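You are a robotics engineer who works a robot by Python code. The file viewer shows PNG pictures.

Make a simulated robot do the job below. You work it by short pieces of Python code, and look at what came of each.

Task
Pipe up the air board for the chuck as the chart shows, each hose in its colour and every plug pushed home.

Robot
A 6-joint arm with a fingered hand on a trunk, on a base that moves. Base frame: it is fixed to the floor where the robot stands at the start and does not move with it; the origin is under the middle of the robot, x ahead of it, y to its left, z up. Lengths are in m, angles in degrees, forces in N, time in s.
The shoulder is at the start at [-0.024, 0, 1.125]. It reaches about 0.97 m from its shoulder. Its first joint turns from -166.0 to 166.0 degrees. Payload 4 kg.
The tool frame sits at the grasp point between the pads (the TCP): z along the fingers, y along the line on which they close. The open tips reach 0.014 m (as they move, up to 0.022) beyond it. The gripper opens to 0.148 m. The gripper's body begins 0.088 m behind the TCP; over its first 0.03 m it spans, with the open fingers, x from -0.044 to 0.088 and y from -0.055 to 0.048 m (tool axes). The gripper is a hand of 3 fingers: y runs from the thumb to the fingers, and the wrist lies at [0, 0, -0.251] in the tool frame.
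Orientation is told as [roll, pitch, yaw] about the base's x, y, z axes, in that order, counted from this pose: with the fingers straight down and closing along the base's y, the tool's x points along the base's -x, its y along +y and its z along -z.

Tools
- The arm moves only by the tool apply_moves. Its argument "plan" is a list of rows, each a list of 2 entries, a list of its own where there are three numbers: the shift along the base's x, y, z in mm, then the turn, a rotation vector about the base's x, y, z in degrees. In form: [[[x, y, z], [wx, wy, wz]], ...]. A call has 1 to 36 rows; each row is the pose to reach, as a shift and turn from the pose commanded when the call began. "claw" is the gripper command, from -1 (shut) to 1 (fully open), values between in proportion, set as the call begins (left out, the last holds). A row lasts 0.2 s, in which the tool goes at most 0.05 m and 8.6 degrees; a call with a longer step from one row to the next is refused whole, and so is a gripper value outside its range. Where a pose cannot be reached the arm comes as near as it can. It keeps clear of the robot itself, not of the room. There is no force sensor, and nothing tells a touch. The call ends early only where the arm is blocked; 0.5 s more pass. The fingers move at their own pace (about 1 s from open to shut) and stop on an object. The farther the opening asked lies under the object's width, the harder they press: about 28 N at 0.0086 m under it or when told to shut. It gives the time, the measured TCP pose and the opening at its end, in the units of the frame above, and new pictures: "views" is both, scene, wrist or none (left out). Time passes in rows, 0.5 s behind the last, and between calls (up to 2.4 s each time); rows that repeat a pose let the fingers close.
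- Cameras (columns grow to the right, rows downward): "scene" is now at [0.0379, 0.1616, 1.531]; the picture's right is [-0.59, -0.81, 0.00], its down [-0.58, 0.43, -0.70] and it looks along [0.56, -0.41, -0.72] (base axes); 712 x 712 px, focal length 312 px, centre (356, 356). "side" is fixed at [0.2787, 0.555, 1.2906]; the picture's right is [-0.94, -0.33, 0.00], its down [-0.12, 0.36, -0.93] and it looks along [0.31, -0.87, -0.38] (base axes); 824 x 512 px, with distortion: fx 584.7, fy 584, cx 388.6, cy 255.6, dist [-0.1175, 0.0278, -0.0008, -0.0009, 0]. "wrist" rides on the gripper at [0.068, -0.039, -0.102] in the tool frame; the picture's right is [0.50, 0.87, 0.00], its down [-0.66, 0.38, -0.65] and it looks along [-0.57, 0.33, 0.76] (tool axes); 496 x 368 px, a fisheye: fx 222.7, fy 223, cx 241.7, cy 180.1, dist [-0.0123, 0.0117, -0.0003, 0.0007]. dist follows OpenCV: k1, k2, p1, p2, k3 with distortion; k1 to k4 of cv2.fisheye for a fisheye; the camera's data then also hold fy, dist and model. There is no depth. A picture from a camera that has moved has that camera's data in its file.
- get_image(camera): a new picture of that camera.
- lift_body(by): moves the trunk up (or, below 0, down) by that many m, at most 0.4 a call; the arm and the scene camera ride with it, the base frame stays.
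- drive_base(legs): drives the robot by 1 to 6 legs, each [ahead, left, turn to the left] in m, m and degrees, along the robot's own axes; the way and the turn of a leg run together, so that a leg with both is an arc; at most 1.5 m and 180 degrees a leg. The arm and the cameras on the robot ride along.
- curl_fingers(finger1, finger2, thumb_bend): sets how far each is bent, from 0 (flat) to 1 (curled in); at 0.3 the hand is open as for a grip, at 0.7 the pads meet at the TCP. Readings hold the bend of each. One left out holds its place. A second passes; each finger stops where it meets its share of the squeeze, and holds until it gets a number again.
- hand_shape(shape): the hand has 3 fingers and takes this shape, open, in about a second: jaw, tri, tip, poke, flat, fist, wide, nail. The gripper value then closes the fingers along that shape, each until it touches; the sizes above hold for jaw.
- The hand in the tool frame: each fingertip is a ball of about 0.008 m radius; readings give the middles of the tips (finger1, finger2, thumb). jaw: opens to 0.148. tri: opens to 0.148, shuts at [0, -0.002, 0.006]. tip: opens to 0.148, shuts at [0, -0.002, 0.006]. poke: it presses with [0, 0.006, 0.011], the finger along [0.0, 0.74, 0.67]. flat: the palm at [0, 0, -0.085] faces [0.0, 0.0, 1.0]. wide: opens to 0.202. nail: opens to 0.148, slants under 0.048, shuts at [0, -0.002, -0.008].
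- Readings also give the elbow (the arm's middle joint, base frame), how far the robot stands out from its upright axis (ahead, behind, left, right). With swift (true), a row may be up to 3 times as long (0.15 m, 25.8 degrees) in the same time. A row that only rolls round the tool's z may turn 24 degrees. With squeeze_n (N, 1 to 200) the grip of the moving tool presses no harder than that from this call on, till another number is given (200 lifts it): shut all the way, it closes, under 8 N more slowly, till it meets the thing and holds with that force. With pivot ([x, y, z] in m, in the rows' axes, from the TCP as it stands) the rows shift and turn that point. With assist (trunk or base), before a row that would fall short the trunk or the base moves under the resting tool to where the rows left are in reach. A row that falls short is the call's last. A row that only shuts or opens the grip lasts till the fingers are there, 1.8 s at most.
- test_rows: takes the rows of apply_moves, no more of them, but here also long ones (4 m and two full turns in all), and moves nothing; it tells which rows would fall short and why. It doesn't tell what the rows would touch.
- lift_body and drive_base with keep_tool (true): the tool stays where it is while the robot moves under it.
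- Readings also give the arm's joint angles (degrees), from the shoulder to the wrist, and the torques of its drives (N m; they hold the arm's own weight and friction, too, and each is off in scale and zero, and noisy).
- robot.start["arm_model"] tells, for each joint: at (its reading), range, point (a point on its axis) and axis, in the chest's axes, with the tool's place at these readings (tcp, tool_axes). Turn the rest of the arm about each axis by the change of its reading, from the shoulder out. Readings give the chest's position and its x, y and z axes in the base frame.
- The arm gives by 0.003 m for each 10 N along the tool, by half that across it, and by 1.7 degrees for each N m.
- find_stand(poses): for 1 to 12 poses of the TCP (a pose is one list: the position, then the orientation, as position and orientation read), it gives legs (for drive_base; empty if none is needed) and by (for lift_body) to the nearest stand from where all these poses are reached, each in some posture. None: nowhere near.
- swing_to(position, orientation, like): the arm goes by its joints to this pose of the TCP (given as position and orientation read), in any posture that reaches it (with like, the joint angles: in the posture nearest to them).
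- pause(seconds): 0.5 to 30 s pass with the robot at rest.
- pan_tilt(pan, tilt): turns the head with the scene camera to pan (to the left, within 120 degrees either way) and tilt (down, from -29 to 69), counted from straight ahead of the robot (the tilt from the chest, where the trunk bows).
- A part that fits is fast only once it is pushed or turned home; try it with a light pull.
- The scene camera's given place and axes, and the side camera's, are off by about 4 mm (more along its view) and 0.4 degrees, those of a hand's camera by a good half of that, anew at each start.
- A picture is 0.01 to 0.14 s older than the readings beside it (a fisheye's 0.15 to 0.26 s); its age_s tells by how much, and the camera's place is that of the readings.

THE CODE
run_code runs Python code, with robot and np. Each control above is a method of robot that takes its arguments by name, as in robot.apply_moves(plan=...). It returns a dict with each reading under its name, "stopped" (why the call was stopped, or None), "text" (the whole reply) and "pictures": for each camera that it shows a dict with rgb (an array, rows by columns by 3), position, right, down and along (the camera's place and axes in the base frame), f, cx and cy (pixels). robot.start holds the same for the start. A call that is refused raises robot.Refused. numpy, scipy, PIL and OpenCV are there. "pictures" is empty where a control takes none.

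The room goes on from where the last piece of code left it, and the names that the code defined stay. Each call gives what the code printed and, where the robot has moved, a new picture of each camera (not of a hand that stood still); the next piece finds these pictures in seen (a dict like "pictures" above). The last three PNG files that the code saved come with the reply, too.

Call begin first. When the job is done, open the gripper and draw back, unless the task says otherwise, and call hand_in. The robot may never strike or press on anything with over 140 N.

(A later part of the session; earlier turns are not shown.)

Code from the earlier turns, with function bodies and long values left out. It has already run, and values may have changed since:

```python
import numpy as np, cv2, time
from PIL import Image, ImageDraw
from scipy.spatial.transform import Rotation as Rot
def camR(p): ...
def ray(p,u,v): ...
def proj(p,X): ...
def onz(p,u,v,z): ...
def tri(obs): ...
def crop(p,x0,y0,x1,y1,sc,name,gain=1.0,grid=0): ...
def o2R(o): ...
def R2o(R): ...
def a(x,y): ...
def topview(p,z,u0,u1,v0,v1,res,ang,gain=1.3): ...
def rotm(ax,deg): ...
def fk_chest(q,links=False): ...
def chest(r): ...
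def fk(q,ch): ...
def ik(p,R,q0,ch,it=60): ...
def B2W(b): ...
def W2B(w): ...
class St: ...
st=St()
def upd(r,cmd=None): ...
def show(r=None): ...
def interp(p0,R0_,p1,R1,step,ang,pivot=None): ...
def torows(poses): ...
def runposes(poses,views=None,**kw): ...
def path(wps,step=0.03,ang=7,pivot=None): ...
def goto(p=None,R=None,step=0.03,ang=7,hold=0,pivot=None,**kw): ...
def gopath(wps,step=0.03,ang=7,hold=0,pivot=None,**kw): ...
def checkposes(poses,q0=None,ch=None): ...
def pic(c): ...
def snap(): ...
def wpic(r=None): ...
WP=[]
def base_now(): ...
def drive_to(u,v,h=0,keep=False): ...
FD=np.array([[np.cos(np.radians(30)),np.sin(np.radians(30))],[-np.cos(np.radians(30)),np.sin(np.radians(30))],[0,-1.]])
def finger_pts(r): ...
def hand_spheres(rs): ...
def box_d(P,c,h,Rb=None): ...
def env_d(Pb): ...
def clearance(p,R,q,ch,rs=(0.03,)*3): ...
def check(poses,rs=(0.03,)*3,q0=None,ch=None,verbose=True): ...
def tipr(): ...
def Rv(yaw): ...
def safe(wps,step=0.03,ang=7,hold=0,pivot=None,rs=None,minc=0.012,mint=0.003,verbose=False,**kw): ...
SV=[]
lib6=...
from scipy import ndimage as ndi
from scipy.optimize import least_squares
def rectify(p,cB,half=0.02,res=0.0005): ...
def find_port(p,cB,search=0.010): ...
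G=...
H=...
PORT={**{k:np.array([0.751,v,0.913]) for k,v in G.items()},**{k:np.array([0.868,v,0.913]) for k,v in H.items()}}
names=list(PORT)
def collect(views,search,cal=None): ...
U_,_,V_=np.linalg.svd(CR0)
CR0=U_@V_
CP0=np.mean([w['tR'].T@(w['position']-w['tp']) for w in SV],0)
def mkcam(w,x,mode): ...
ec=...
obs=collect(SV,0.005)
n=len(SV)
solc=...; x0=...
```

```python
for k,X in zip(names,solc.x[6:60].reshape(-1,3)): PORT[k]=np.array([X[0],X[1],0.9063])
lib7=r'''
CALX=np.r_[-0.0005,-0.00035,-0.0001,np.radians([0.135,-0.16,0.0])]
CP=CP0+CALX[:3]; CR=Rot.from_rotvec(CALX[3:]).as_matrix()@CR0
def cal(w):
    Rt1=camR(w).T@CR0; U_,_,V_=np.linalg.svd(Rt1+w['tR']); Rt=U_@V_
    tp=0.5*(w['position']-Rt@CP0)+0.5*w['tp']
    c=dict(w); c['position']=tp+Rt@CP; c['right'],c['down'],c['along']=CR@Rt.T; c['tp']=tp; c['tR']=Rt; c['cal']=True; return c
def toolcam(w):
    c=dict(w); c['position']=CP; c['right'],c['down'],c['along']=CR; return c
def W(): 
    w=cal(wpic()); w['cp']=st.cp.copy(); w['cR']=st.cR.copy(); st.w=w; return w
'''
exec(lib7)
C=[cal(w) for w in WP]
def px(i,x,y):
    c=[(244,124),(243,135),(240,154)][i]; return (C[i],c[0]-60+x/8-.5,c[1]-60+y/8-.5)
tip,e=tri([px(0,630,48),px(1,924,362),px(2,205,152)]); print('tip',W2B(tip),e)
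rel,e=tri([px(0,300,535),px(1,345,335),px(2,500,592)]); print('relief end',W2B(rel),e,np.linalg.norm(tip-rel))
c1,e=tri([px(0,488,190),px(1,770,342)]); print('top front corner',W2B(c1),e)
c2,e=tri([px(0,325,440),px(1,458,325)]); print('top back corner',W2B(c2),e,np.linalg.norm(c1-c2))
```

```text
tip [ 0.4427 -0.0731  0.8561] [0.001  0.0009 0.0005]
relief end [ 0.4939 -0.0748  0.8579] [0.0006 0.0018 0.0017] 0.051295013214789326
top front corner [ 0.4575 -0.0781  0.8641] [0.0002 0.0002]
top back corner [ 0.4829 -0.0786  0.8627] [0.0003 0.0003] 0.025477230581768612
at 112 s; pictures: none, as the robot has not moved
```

```python
lib8=r'''
TZ=0.850
def unit(v): v=np.asarray(v,float); return v/np.linalg.norm(v)
def Rgrasp(dB,phi,k=2,nB=(0,0,1)):
    d=unit(B2W(dB)); n=B2W(nB); n=unit(n-d*(n@d)); f=np.radians(phi)
    z=d*np.sin(f)-n*np.cos(f); e=d*np.cos(f)+n*np.sin(f)
    A=np.array([e,np.cross(z,e),z]).T; et=np.array([*FD[k],0]); B=np.array([et,np.cross([0,0,1],et),[0,0,1]]).T
    return A@B.T
def pinch_t(k=2,r=0.0179): return np.array([*(-FD[k]*r/2),0.006])
def r2bend(r): return float(np.interp(r,[0.005,0.008,0.0118,0.0146,0.0185,0.0268,0.0452,0.0623,0.082],[0.71,0.70,0.68,0.663,0.645,0.60,0.5,0.4,0.3]))
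def r2claw(r): return float((2*r-0.016)/0.074-1)
def curl(r1=None,r2=None,r3=None):
    k={}
    for n,r in zip(('finger1','finger2','thumb_bend'),(r1,r2,r3)):
        if r is not None: k[n]=r2bend(r)
    r=robot.curl_fingers(**k); upd(r,(st.cp,st.cR)); return r
def tipsB():
    return W2B(st.p+np.array(st.r['fingertips'])@st.R.T)
'''
exec(lib8)
safe([(B2W([0.78,-0.45,1.05]),Rv(-90)),(B2W([0.75,-0.45,1.19]),Rv(-90))],claw=r2claw(0.03))
r=drive_to(0.255,-0.25,0); show()
R=Rgrasp([-1,0.03,0],52); cB=np.array([0.477,-0.074,0.859]); p=B2W(cB)-R@pinch_t()
ps=path([(B2W([0.62,-0.1,1.15]),Rv(-90)),(p+[0,0,0.05],R)]); check(ps)
check(ps+[(p,R)],rs=(0.018,0.018,0.03))
```

```text
base (array([ 0.2553, -0.2621]), 0.3000000000000007) None chest [ 0.2006 -0.2572  1.1292] [0.531, 0.278, 0.334, 0.26]
t 117.0 B [ 0.7375 -0.2367  1.1923] ori [0.0, -0.1, -100.2] open 0.0428 bend [0.58, 0.58, 0.58] q [-2.6, 11.9, 0.0, 80.7, -0.5, 79.9, 2.9] stop None
ikerr 0.0000 dq 5 marg 37 {'chart': 0.104, 'table': 0.046, 'blocks': 0.13, 'wall': 0.324} qend [-22.  37.   0. 109.  17.  76.  13.]
ikerr 0.0000 dq 7 marg 37 {'chart': 0.104, 'table': 0.001, 'blocks': 0.091, 'wall': 0.324} qend [-21.  44.   0. 107.  17.  71.  11.]
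at 117 s; pictures: scene, wrist, side
```

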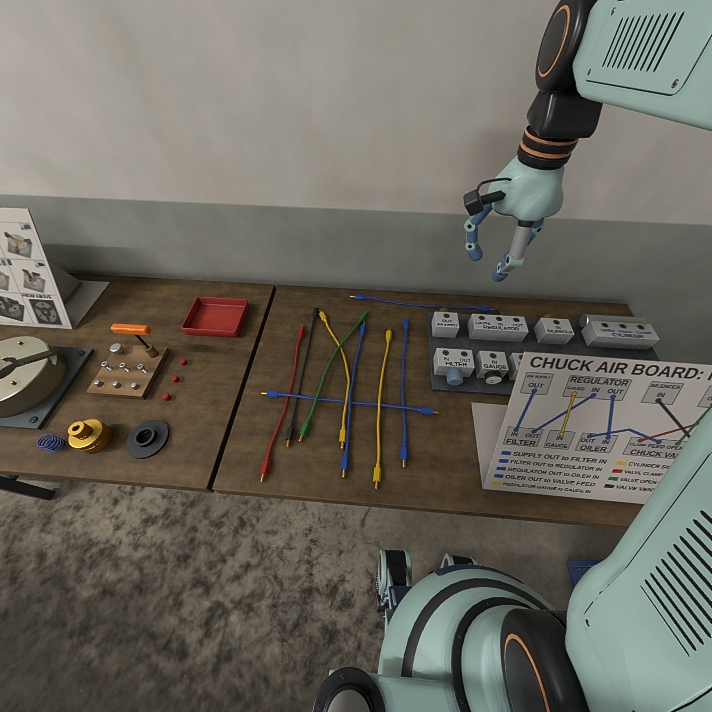

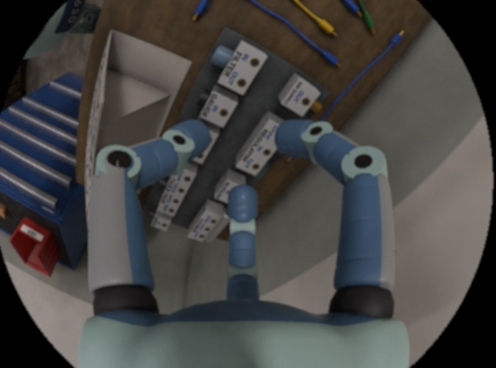

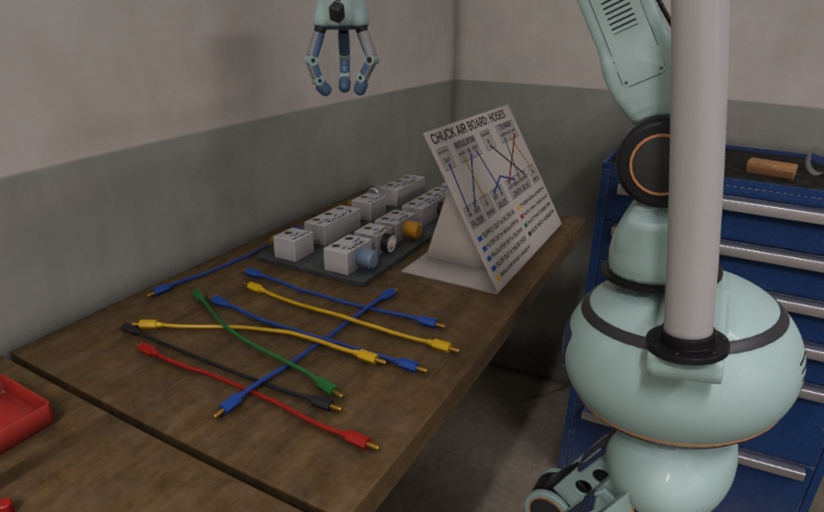

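```python
lib9=r'''
PL_PIN=0.014; PL_BODY=0.026; PL_REL=0.010; PL_R=0.0074
def plug_lines(f,d,n):
    # f: centre of the body's front face, d: direction of the pin, n: normal of one flat
    d=unit(d); n=unit(n-d*(n@d)); s=np.cross(d,n); L=[]
    hx=[PL_R*(np.cos(a)*s+np.sin(a)*n) for a in np.radians(np.arange(0,361,60))]
    L.append(np.array([f+h for h in hx])); L.append(np.array([f-d*PL_BODY+h for h in hx]))
    for h in hx[:6]: L.append(np.array([f+h,f-d*PL_BODY+h]))
    c=[0.003*(np.cos(a)*s+np.sin(a)*n) for a in np.radians(np.arange(0,361,30))]
    L.append(np.array([f+d*PL_PIN+h for h in c])); L.append(np.array([f+d*PL_PIN,f-d*(PL_BODY+PL_REL)]))
    return L
def circ(c,r,n=(0,0,1)):
    n=unit(n); a=unit(np.cross(n,[0.3,0.9,0.1])); b=np.cross(n,a); return np.array([c+r*(np.cos(t)*a+np.sin(t)*b) for t in np.linspace(0,2*np.pi,25)])
def view(w,name,c=None,half=70,sc=6,lines=(),gain=1.6,grid=10,col=(255,0,255)):
    if c is None: c=(242,135)
    H,Wd=w['rgb'].shape[:2]
    x0=int(np.clip(c[0]-half,0,Wd-2*half)); y0=int(np.clip(c[1]-half,0,H-2*half))
    im=crop(w,x0,y0,x0+2*half,y0+2*half,sc,None,gain,grid); dr=ImageDraw.Draw(im)
    for l in lines:
        q=(proj(w,l)-[x0,y0]+.5)*sc; dr.line([tuple(a) for a in q],fill=col,width=1)
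    if name: im.save(name)
    return im
def hcat(ims,name):
    Wd=sum(i.width for i in ims); H=max(i.height for i in ims); o=Image.new('RGB',(Wd,H)); x=0
    for i in ims: o.paste(i,(x,0)); x+=i.width
    o.save(name)
def tipcircles(w):
    return [circ(w['tp']+w['tR']@t,0.008,w['tp']+w['tR']@t-w['position']) for t in w['tips']]
'''
exec(lib9)
runposes(ps); curl(0.024,0.024,0.036); print(st.r['fingertips'])
safe([(p+[0,0,0.02],R)],hold=2); w=W(); show(); print(tipsB())
view(w,'a.png',lines=plug_lines(B2W([0.457,-0.0735,0.8565]),B2W([-1,0.03,0]),np.array([0,0,1.]))+tipcircles(w),half=90,sc=5)
```

```text
[[0.0216, 0.0127, 0.0063], [-0.021, 0.0116, 0.0064], [0.0003, -0.0357, 0.0059]]
t 123.2 B [ 0.4747 -0.0731  0.8888] ori [-52.0, 0.2, -101.6] open 0.0377 bend [0.61, 0.61, 0.55] q [-21.6, 41.3, 0.0, 108.4, 17.0, 73.0, 11.8] stop None
[[ 0.4782 -0.0515  0.875 ]
 [ 0.4762 -0.0941  0.8756]
 [ 0.4481 -0.0721  0.9133]]
at 123 s; pictures: scene, wrist, side, a.png
```

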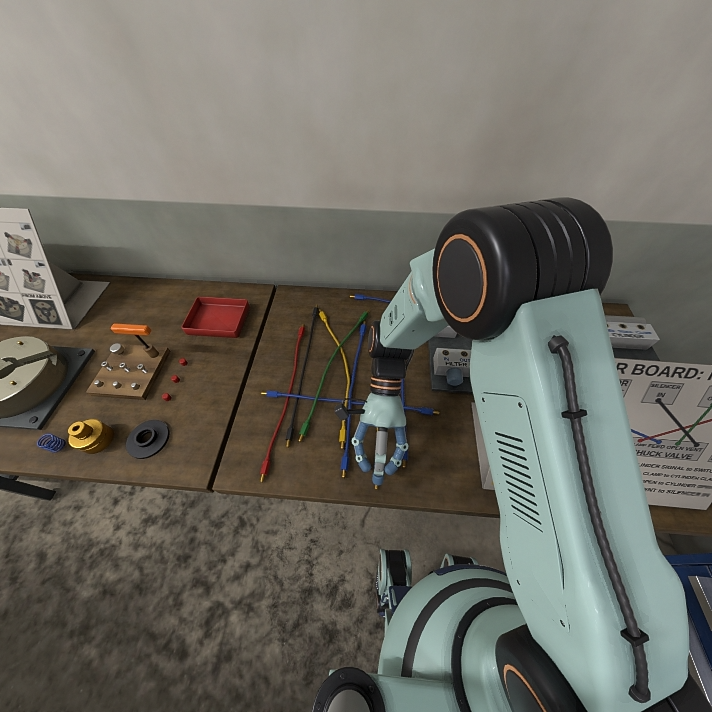

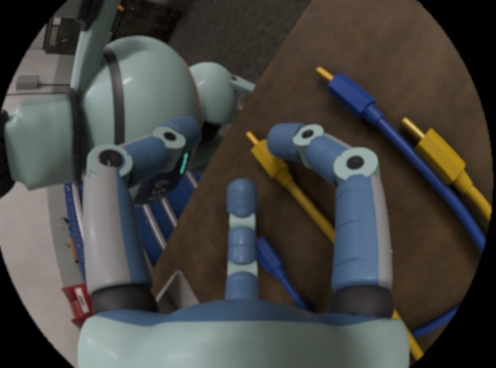

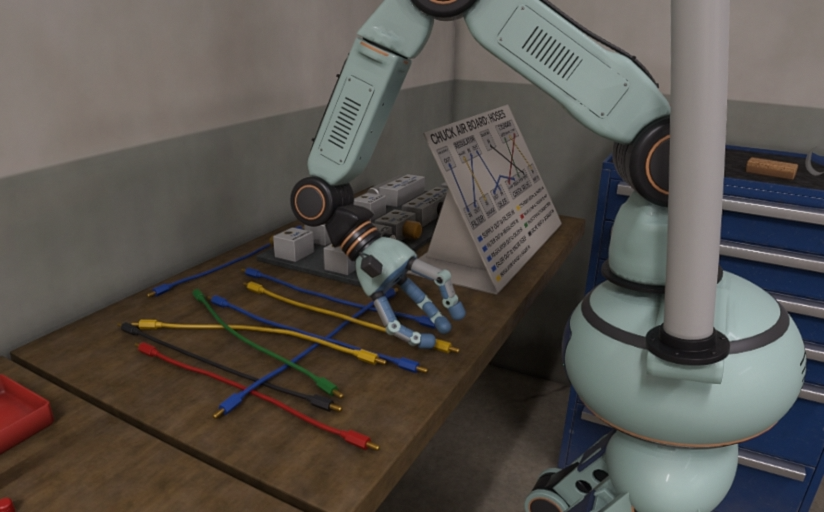

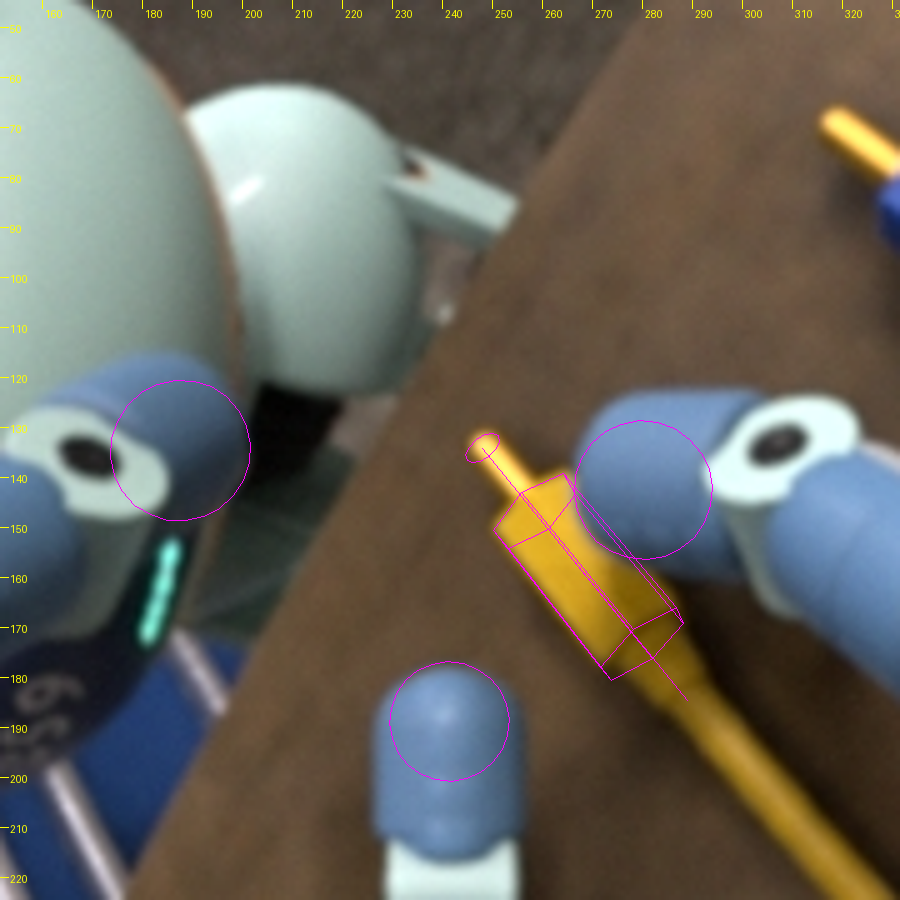

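```python
curl(0.022,0.022,0.036); print(st.r['fingertips'])
for dz in [0.008,0.005,0.003,0.001,0.0]:
    goto(p+[0,0,dz],R,hold=2); print(dz,(W2B(st.p-st.cp)*1000).round(1),st.r['orientation'],tipsB()[:2].ravel(),st.r['joint torques'])
w=W()
d=pic('side')
hcat([view(w,None,lines=plug_lines(B2W([0.457,-0.0735,0.8565]),B2W([-1,0.03,0]),np.array([0,0,1.]))+tipcircles(w),half=70,sc=5),crop(d,350,260,490,400,5,None,1.5)],'a.png')
```

```text
[[0.0198, 0.0118, 0.0066], [-0.0187, 0.0107, 0.0065], [0.0003, -0.0357, 0.0059]]
0.008 [-1.8  0.3 -0.6] [-52.0, -0.1, -101.7] [ 0.477  -0.0539  0.8637  0.4753 -0.0924  0.8647] [-0.31, -17.55, -0.15, -4.03, 0.03, 0.9, -0.01]
0.005 [-1.5  0.6 -0. ] [-52.1, 0.0, -101.6] [ 0.4773 -0.0536  0.8613  0.4757 -0.0921  0.8623] [-0.38, -18.52, -0.29, -3.55, 0.07, 1.0, 0.01]
0.003 [-1.4 -0.6 -0. ] [-52.1, 0.1, -101.6] [ 0.4775 -0.0548  0.8594  0.4758 -0.0933  0.8602] [-0.39, -18.12, -0.18, -3.57, 0.07, 0.96, 0.04]
0.001 [-0.8 -0.3 -0.7] [-52.1, 0.1, -101.6] [ 0.4782 -0.0556  0.8579  0.478  -0.0949  0.8583] [-0.29, -17.82, -0.09, -3.64, 0.01, 0.37, 0.04]
0.0 [-1.  -0.5  0.8] [-52.0, 0.0, -101.6] [ 0.4777 -0.0547  0.8578  0.4773 -0.0946  0.8586] [-0.42, -16.91, -0.17, -3.98, 0.11, -0.02, 0.02]
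at 128 s; pictures: scene, wrist, side, a.png
```

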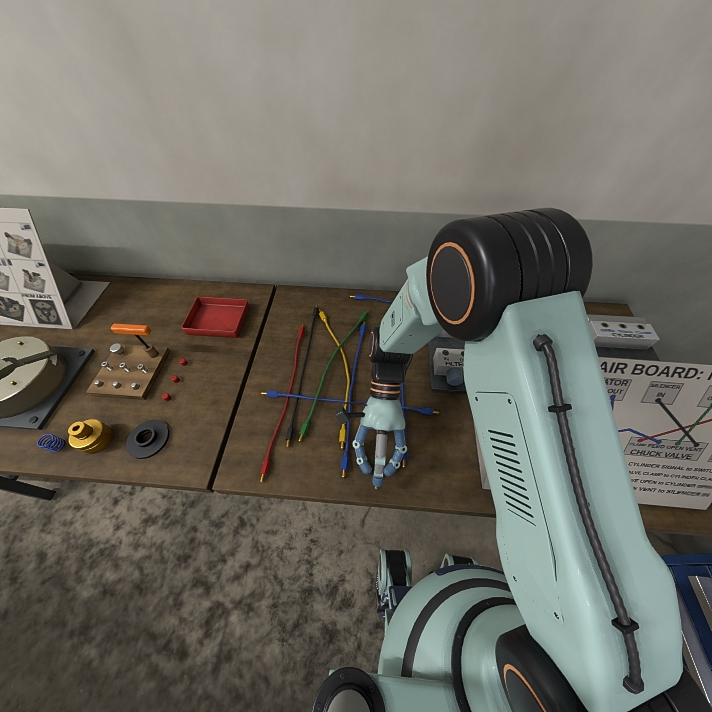

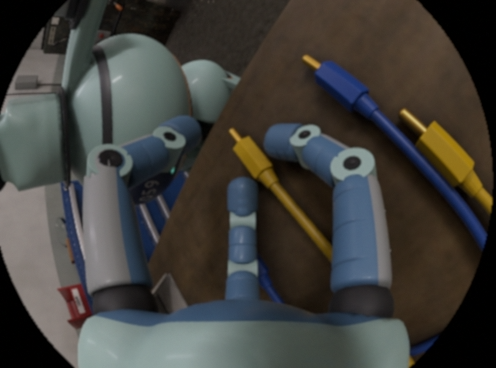

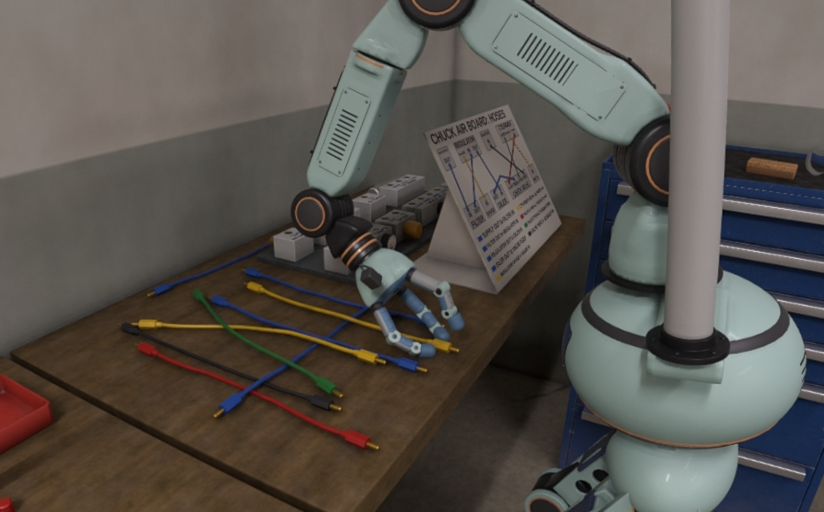

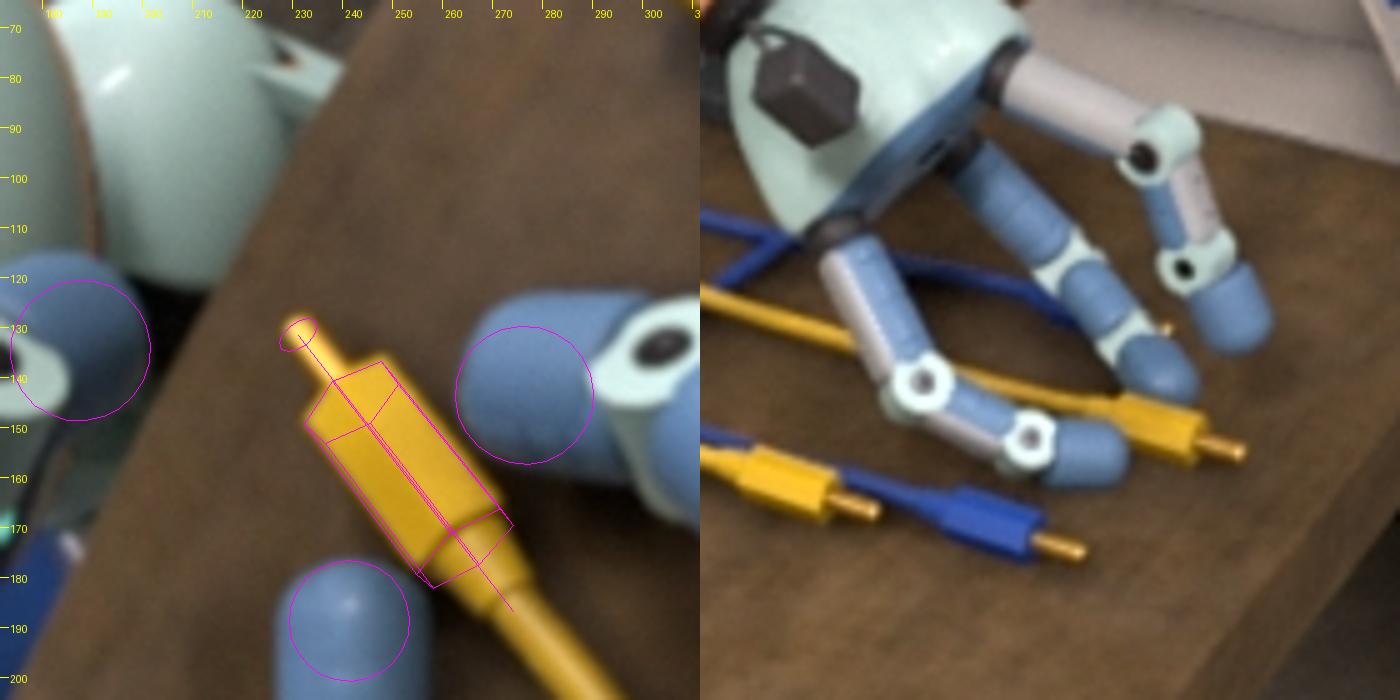

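```python
ims=[]
def snap2():
    w=W(); d=pic('side'); print(st.r['fingertips'],st.r['bend'],st.r['opening'],st.r['joint torques'][5],tipsB()[:,2])
    im=Image.new('RGB',(480,960)); im.paste(view(w,None,half=60,sc=4,c=(240,150)),(0,0)); c=proj(d,st.p).astype(int); im.paste(crop(d,c[0]-60,c[1]-60,c[0]+60,c[1]+60,4,None,1.5),(0,480)); ims.append(im); return w
curl(0.012,0.012,None); w1=snap2()
curl(None,None,0.005); w2=snap2()
goto(st.cp+[0,0,0.03],step=0.008,hold=1); w3=snap2()
hcat(ims,'a.png')
```

```text
[[0.0127, 0.0068, 0.01], [-0.0128, 0.0047, 0.0097], [0.0003, -0.0357, 0.0059]] [0.65, 0.65, 0.55] 0.0289 0.92 [0.8587 0.8605 0.8947]
[[0.0127, 0.0068, 0.01], [-0.0128, 0.0047, 0.0097], [-0.0004, -0.0054, 0.0048]] [0.65, 0.65, 0.71] 0.0036 0.89 [0.8587 0.8605 0.8715]
[[0.008, 0.004, 0.0093], [-0.0077, 0.0039, 0.0082], [-0.0005, -0.0069, 0.0054]] [0.68, 0.68, 0.7] 0.0001 1.06 [0.89   0.8908 0.901 ]
at 133 s; pictures: scene, wrist, side, a.png
```

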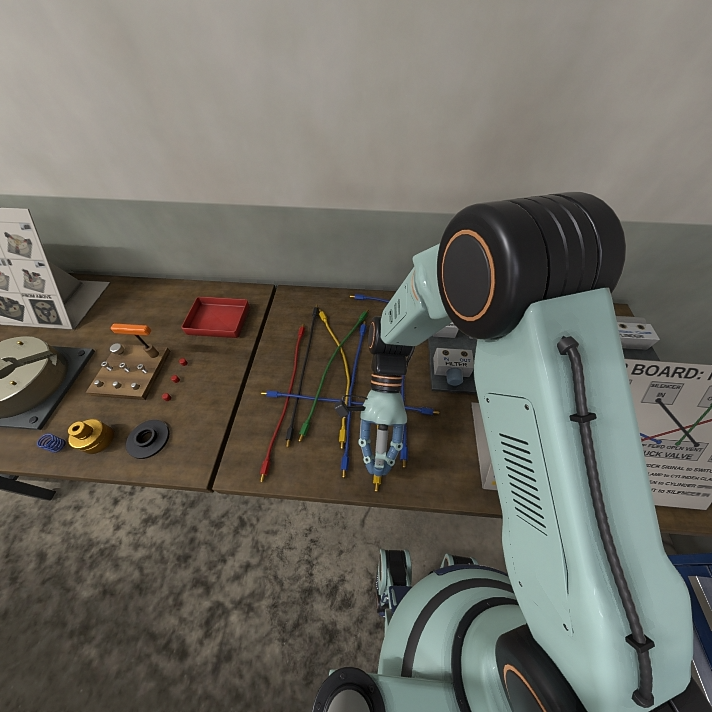

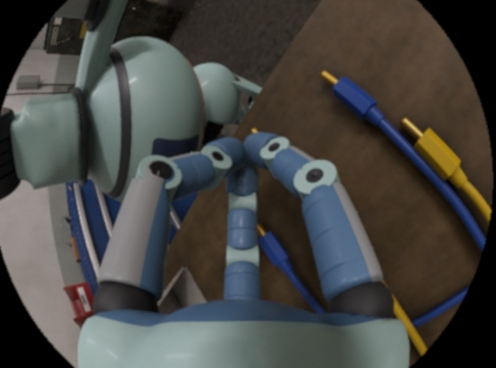

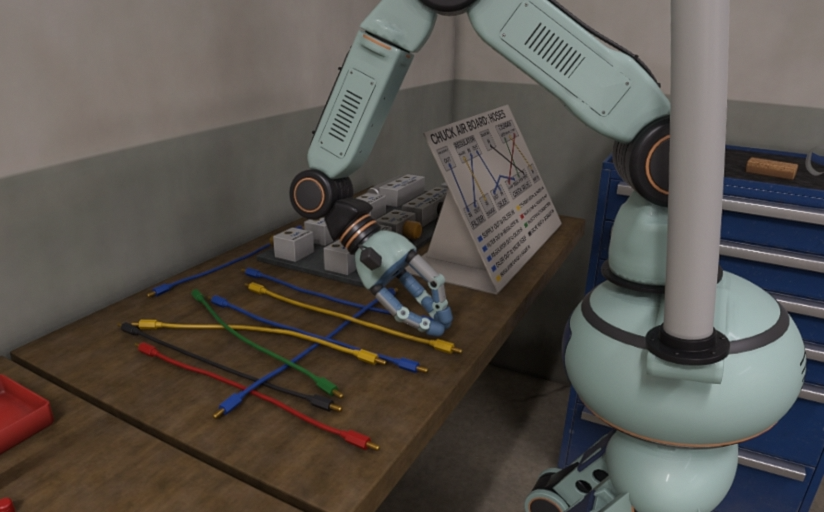

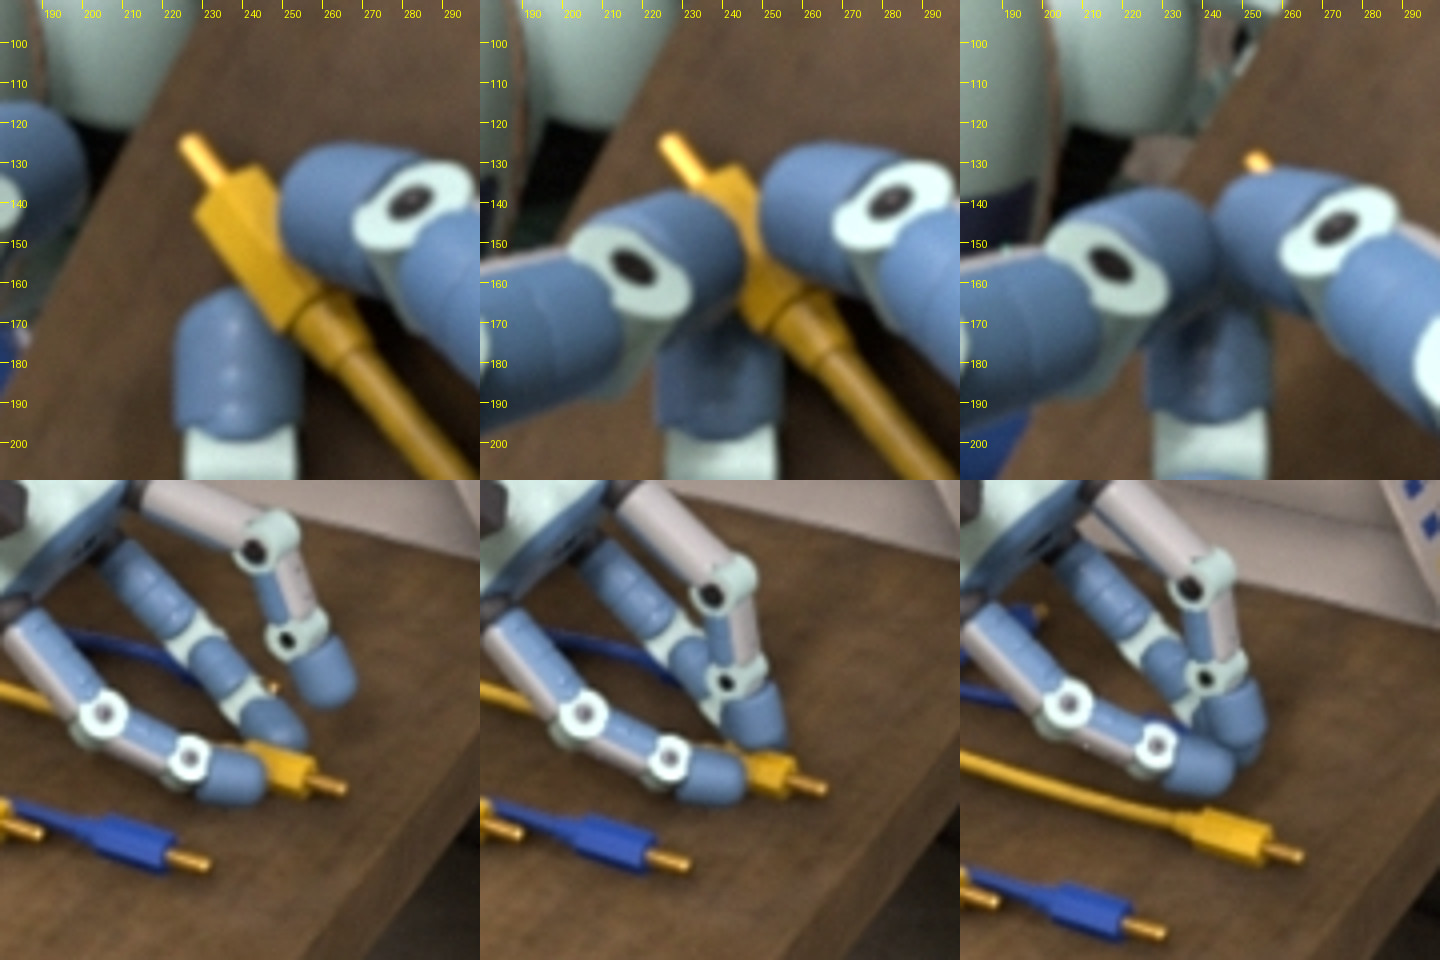

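```python
lib10=r'''
def sig(x): return 1/(1+np.exp(-np.clip(x,-30,30)))
def cmask(rgb,col):
    a=cv2.GaussianBlur(rgb.astype(np.float32),(0,0),0.6)+2; R_,G_,B_=a[...,0],a[...,1],a[...,2]
    brass=sig((0.45-B_/R_)/0.03)*sig((G_/R_-0.55)/0.03)*sig((0.92-G_/R_)/0.03)
    brass=np.maximum(brass,sig((R_-B_-60)/8)*sig((G_/R_-0.55)/0.03))
    if col=='yellow': m=sig((0.36-B_/R_)/0.04)*sig((G_/R_-0.55)/0.03)
    elif col=='red': m=sig((0.5-G_/R_)/0.04)
    elif col=='green': m=sig((G_/R_-1.25)/0.08)*sig((G_/B_-1.25)/0.06)
    elif col=='blue': m=sig((B_/G_-1.55)/0.06)
    elif col=='black': m=sig((B_/R_-0.88)/0.04)*sig((1.3-B_/R_)/0.04)*sig((52-G_)/4)
    return m,brass
def poly_sd(pts,X,Y):
    h=cv2.convexHull(pts.astype(np.float32),returnPoints=False)[:,0]; P=pts[h]; c=P.mean(0); sd=np.full(X.shape,-1e9)
    for a,b in zip(P,np.roll(P,-1,0)):
        e=b-a; L=np.hypot(*e)
        if L<1e-6: continue
        n=np.array([e[1],-e[0]])/L
        if n@(a-c)<0: n=-n
        sd=np.maximum(sd,(X-a[0])*n[0]+(Y-a[1])*n[1])
    return sd
def ring(c,d,r,n=12):
    a=unit(np.cross(d,[0.13,0.21,0.97]) if abs(d[2])<0.8 else np.cross(d,[0.97,0.21,0.13])); b=np.cross(d,a); t=np.linspace(0,2*np.pi,n,endpoint=False)
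    return c+r*(np.cos(t)[:,None]*a+np.sin(t)[:,None]*b)
def plug_sd(w,f,d,X,Y):
    body=poly_sd(proj(w,np.vstack([ring(f,d,0.0070),ring(f-d*PL_BODY,d,0.0070)])),X,Y)
    pin=poly_sd(proj(w,np.vstack([ring(f,d,0.003),ring(f+d*0.013,d,0.003),ring(f+d*0.0142,d,0.0018)])),X,Y)
    rel=poly_sd(proj(w,np.vstack([ring(f-d*PL_BODY,d,0.0056),ring(f-d*0.036,d,0.0040)])),X,Y)
    hose=poly_sd(proj(w,np.vstack([ring(f-d*0.036,d,0.003),ring(f-d*0.046,d,0.003)])),X,Y)
    return np.minimum(np.minimum(body,rel),hose),pin
def finger_mask(w):
    a=cv2.GaussianBlur(w['rgb'].astype(np.float32),(0,0),0.6)+2; R_,G_,B_=a[...,0],a[...,1],a[...,2]
    col=((B_/R_>1.12)&(B_/G_<1.55)&(B_/G_>0.9))
    m=np.zeros(col.shape,np.uint8); tc=toolcam(w)
    for k in range(3):
        t=w['tips'][k]; r=np.hypot(*t[:2])*np.sign(t[:2]@FD[k]); f=finger_pts(r); P=np.array([[*(FD[k]*a_),b_] for a_,b_ in f]); P[3]=t; P[2,2]+=0.5*(t[2]-0.006)
        for a_,b_ in zip(P[:-1],P[1:]):
            for s_ in np.linspace(0,1,8):
                x=a_+(b_-a_)*s_; q=proj(tc,x); cv2.circle(m,(int(q[0]),int(q[1])),int(222*0.0125/np.linalg.norm(x-CP)),1,-1)
    return cv2.dilate((col&(m>0)).astype(np.uint8),np.ones((3,3),np.uint8))>0
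def fit_plug(ws,col,f0,d0,prior,iters=((3.0,14),(1.2,7),(0.7,5)),verbose=True):
    # ws: cameras (in the frame of f0,d0); prior(f,d)->residuals
    f=np.array(f0,float); d=unit(d0); M=[(cmask(w['rgb'],col),finger_mask(w) if 'tips' in w else np.zeros(w['rgb'].shape[:2],bool)) for w in ws]
    for sg,band in iters:
        data=[]
        for w,((m,br),fm) in zip(ws,M):
            q=proj(w,np.array([f+d*0.016,f-d*0.04])); H,Wd=m.shape
            x0,y0=np.clip(q.min(0)-35,0,[Wd,H]).astype(int); x1,y1=np.clip(q.max(0)+35,0,[Wd,H]).astype(int)
            X,Y=np.meshgrid(np.arange(x0,x1),np.arange(y0,y1)); b,p_=plug_sd(w,f,d,X,Y)
            ax=q[0]-q[1]; sel=(np.minimum(b,p_)<band)&~fm[y0:y1,x0:x1]&(((X-q[1][0])*ax[0]+(Y-q[1][1])*ax[1])>0)
            bl=lambda z: cv2.GaussianBlur(z*(~fm),(0,0),sg)/(cv2.GaussianBlur((~fm).astype(np.float32),(0,0),sg)+1e-3) if sg>1 else z
            data.append((w,X[sel],Y[sel],bl(m.astype(np.float32))[y0:y1,x0:x1][sel],bl(br.astype(np.float32))[y0:y1,x0:x1][sel]))
        a=unit(np.cross(d,[0.13,0.21,0.97]) if abs(d[2])<0.8 else np.cross(d,[0.97,0.21,0.13])); b_=np.cross(d,a)
        def un(x): return f+x[:3]*1e-3,unit(d+a*x[3]*0.03+b_*x[4]*0.03)
        def res(x):
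            ff,dd=un(x); o=[]
            for w,X,Y,m,br in data:
                b,p_=plug_sd(w,ff,dd,X,Y); sb=sig(-b/(0.6*sg)); sp=sig(-p_/(0.6*sg))
                if col=='yellow': o.append(np.maximum(sb,sp)-np.maximum(m,br))
                else:
                    o.append(np.maximum(sb,sp)-np.maximum(m,br)); 
                    ww=np.abs(m-br); o.append(0.7*ww*(np.maximum(m,br)>0.5)*((sb*(1-sp*0.5))-m)*(p_>1))
            return np.r_[np.concatenate(o),prior(ff,dd)]
        s_=least_squares(res,np.zeros(5),diff_step=None,x_scale=1,max_nfev=15,method='trf',jac=lambda x: np.array([(res(x+e*0.05)-res(x-e*0.05))/0.1 for e in np.eye(5)]).T)
        f,d=un(s_.x)
    return f,d,float(np.sqrt(np.mean(s_.fun**2)))
def table_prior(f,d): return np.array([(f[2]-0.8565)/0.0003,d[2]/0.01])
UP=np.array([0,0,1.])
'''
exec(lib10)
curl(0.024,0.024,0.036); w=W()
t=time.time(); f,d,e=fit_plug([w],'yellow',B2W([0.453,-0.0735,0.8565]),B2W([-1,0.03,0]),table_prior); print(W2B(f),W2B(d),e,time.time()-t)
view(w,'a.png',lines=plug_lines(f,d,UP),half=70,sc=5)
```

```text
[ 0.4522 -0.0748  0.8568] [-0.9984  0.056   0.0015] 0.30724946617558807 1.39277982711792
at 134 s; pictures: scene, wrist, side, a.png
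```

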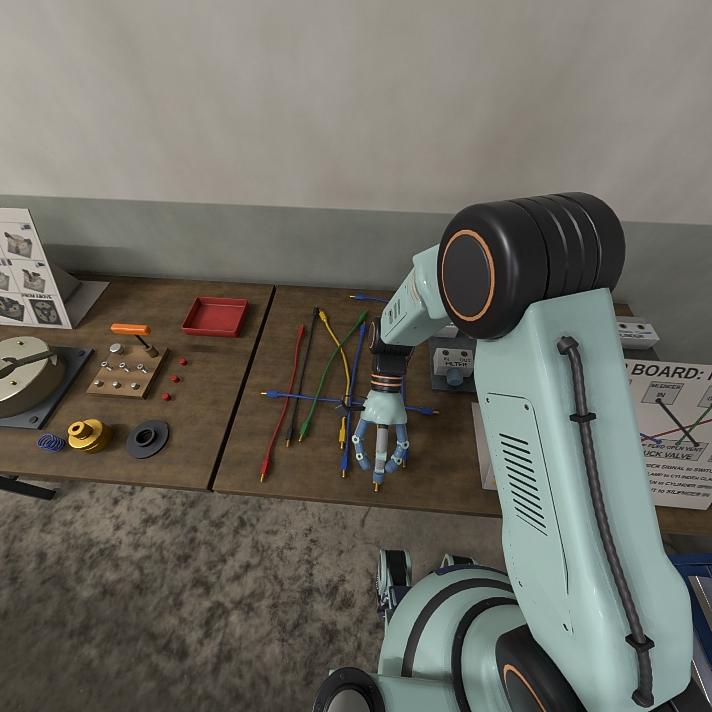

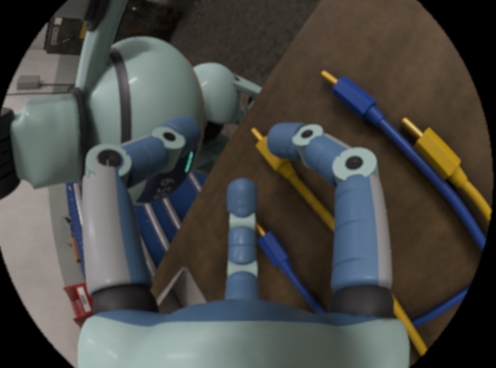

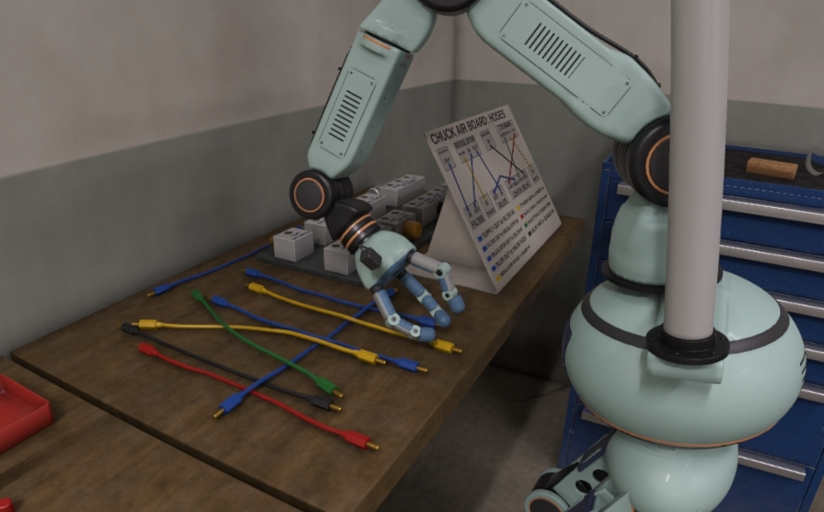

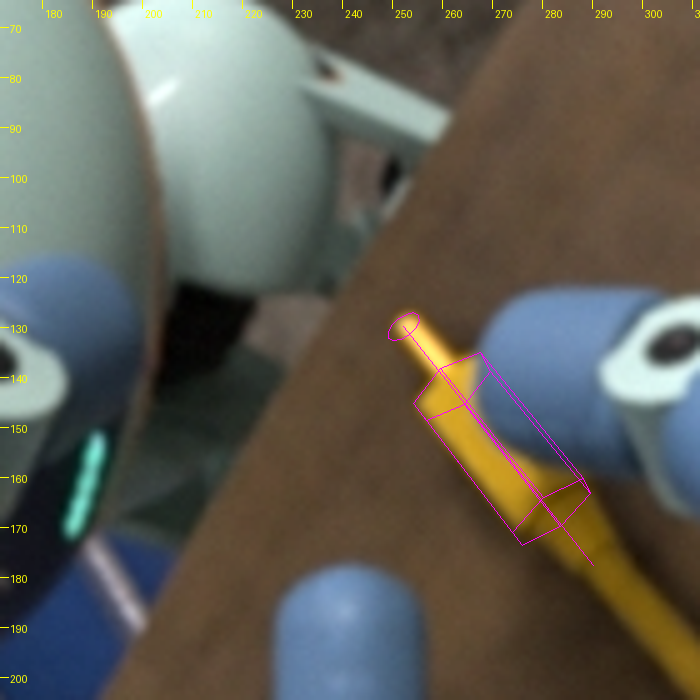

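```python
def trypinch(f,d,phi,sq,s=0.019,zc=0.858,thumb=None,k=2,rclose=0.010):
    dB=W2B(d); dB[2]=0; R=Rgrasp(dB,phi,k); c=f-d*s; c[2]=zc; p=c-R@pinch_t(k,0.0165)
    rs=[0.0215]*3; rs[k]=0.036; curl(*rs)
    safe([(p+[0,0,0.02],R)],mint=-0.01); 
    goto(p+[0,0,0.0035],R,step=0.008,hold=1,squeeze_n=sq); print('down',tipsB()[:,2],st.r['joint torques'][5])
    rs=[rclose]*3; rs[k]=None
    rs2=[0.0185]*3; rs2[k]=None; curl(*rs2); goto(p+[0,0,0.0005],R,hold=1); print('down2',st.r['fingertips'],tipsB()[:,2],st.r['joint torques'][5])
    curl(*rs); 
ims=[]
trypinch(f,d,45,6); snap2()
goto(st.cp+[0,0,0.02],step=0.006,hold=1); snap2()
robot.pause(seconds=3); snap2()
hcat(ims,'a.png')
```

```text
down [0.8579 0.8589 0.8917] 0.79
down2 [[0.0157, 0.0089, 0.005], [-0.0161, 0.009, 0.0061], [0.0001, -0.0358, 0.0065]] [0.8593 0.8585 0.89  ] 0.22
[[0.0148, 0.0077, 0.0062], [-0.014, 0.0081, 0.007], [0.0001, -0.0358, 0.0065]] [0.65, 0.65, 0.55] 0.0314 0.3 [0.8593 0.8585 0.89  ]
[[0.0138, 0.0099, 0.0062], [-0.0131, 0.0101, 0.0074], [0.0001, -0.0358, 0.0065]] [0.65, 0.65, 0.55] 0.033 0.92 [0.8773 0.8763 0.9095]
[[0.0138, 0.0099, 0.0062], [-0.0131, 0.0101, 0.0074], [0.0001, -0.0358, 0.0065]] [0.65, 0.65, 0.55] 0.033 0.9 [0.8772 0.8762 0.9094]
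at 145 s; pictures: scene, wrist, side, a.png
```

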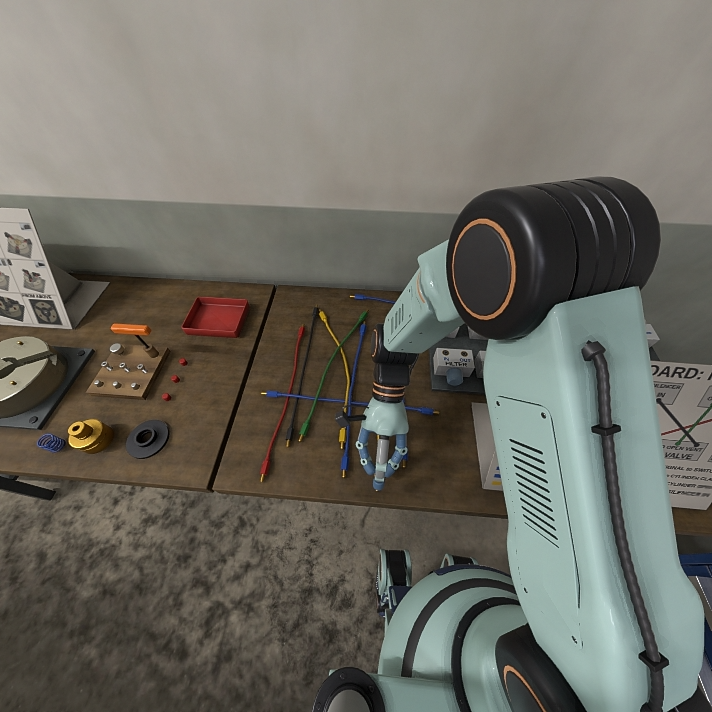

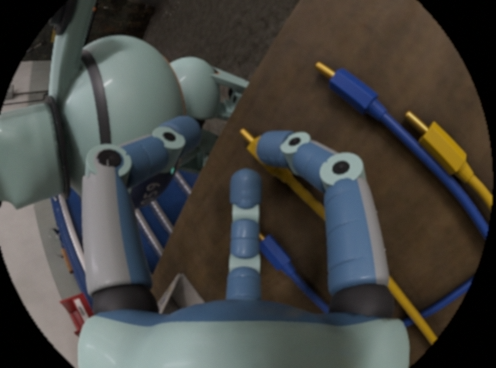

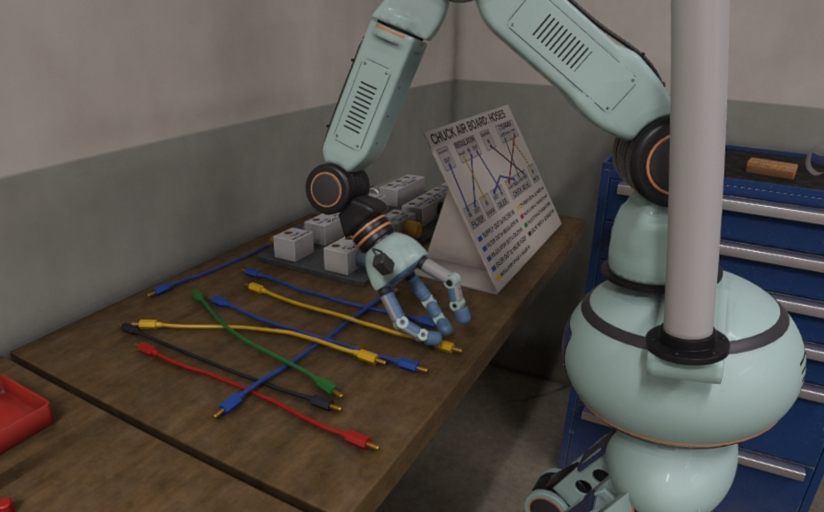

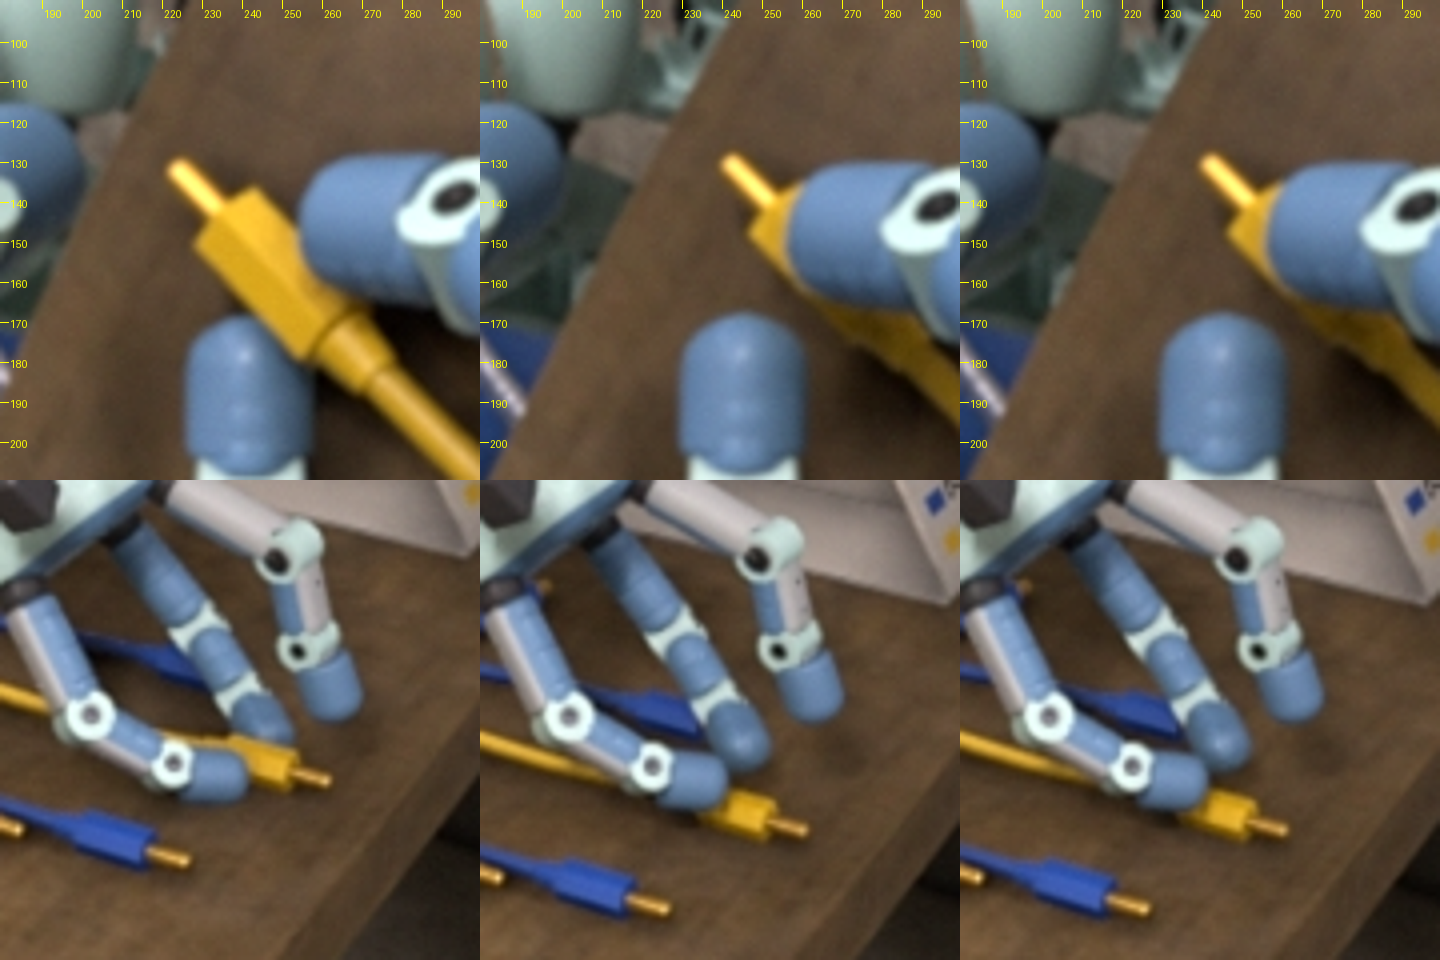

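```python
curl(0.024,0.024,0.036); w=W()
f,d,e=fit_plug([w],'yellow',f,d,table_prior); print(W2B(f),W2B(d),e)
ims=[]
dB=W2B(d); dB[2]=0; R=Rgrasp(dB,40,2); c=f-d*0.016; c[2]=0.858; p=c-R@pinch_t(2,0.0165)
curl(0.020,0.020,0.036); goto(p+[0,0,0.02],R); goto(p+[0,0,0.003],R,step=0.008,hold=1,squeeze_n=14); print('down',tipsB()[:,2],st.r['joint torques'][5])
curl(0.005,0.005,None); snap2()
for i in range(3):
    goto(st.cp+[0,0,0.004],step=0.002,hold=1); snap2()
hcat([i.resize((360,720)) for i in ims],'a.png')
```

```text
[ 0.4518 -0.0766  0.8568] [-0.9975  0.0712 -0.0015] 0.3346955013348695
down [0.8574 0.8587 0.8871] 0.69
[[0.0161, 0.0088, 0.0063], [-0.0113, 0.0058, 0.0081], [0.0001, -0.0358, 0.0065]] [0.65, 0.67, 0.55] 0.0318 0.69 [0.8588 0.8594 0.8874]
[[0.014, 0.0081, 0.0062], [-0.0062, 0.005, 0.0072], [0.0001, -0.0358, 0.0065]] [0.64, 0.69, 0.55] 0.0316 0.82 [0.864  0.8653 0.8921]
[[0.014, 0.0081, 0.0062], [-0.0062, 0.005, 0.0072], [0.0001, -0.0358, 0.0065]] [0.64, 0.69, 0.55] 0.0316 0.83 [0.869  0.8703 0.8971]
[[0.014, 0.0081, 0.0062], [-0.0062, 0.005, 0.0072], [0.0001, -0.0358, 0.0065]] [0.64, 0.69, 0.55] 0.0317 0.86 [0.8717 0.873  0.8998]
at 154 s; pictures: scene, wrist, side, a.png
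```

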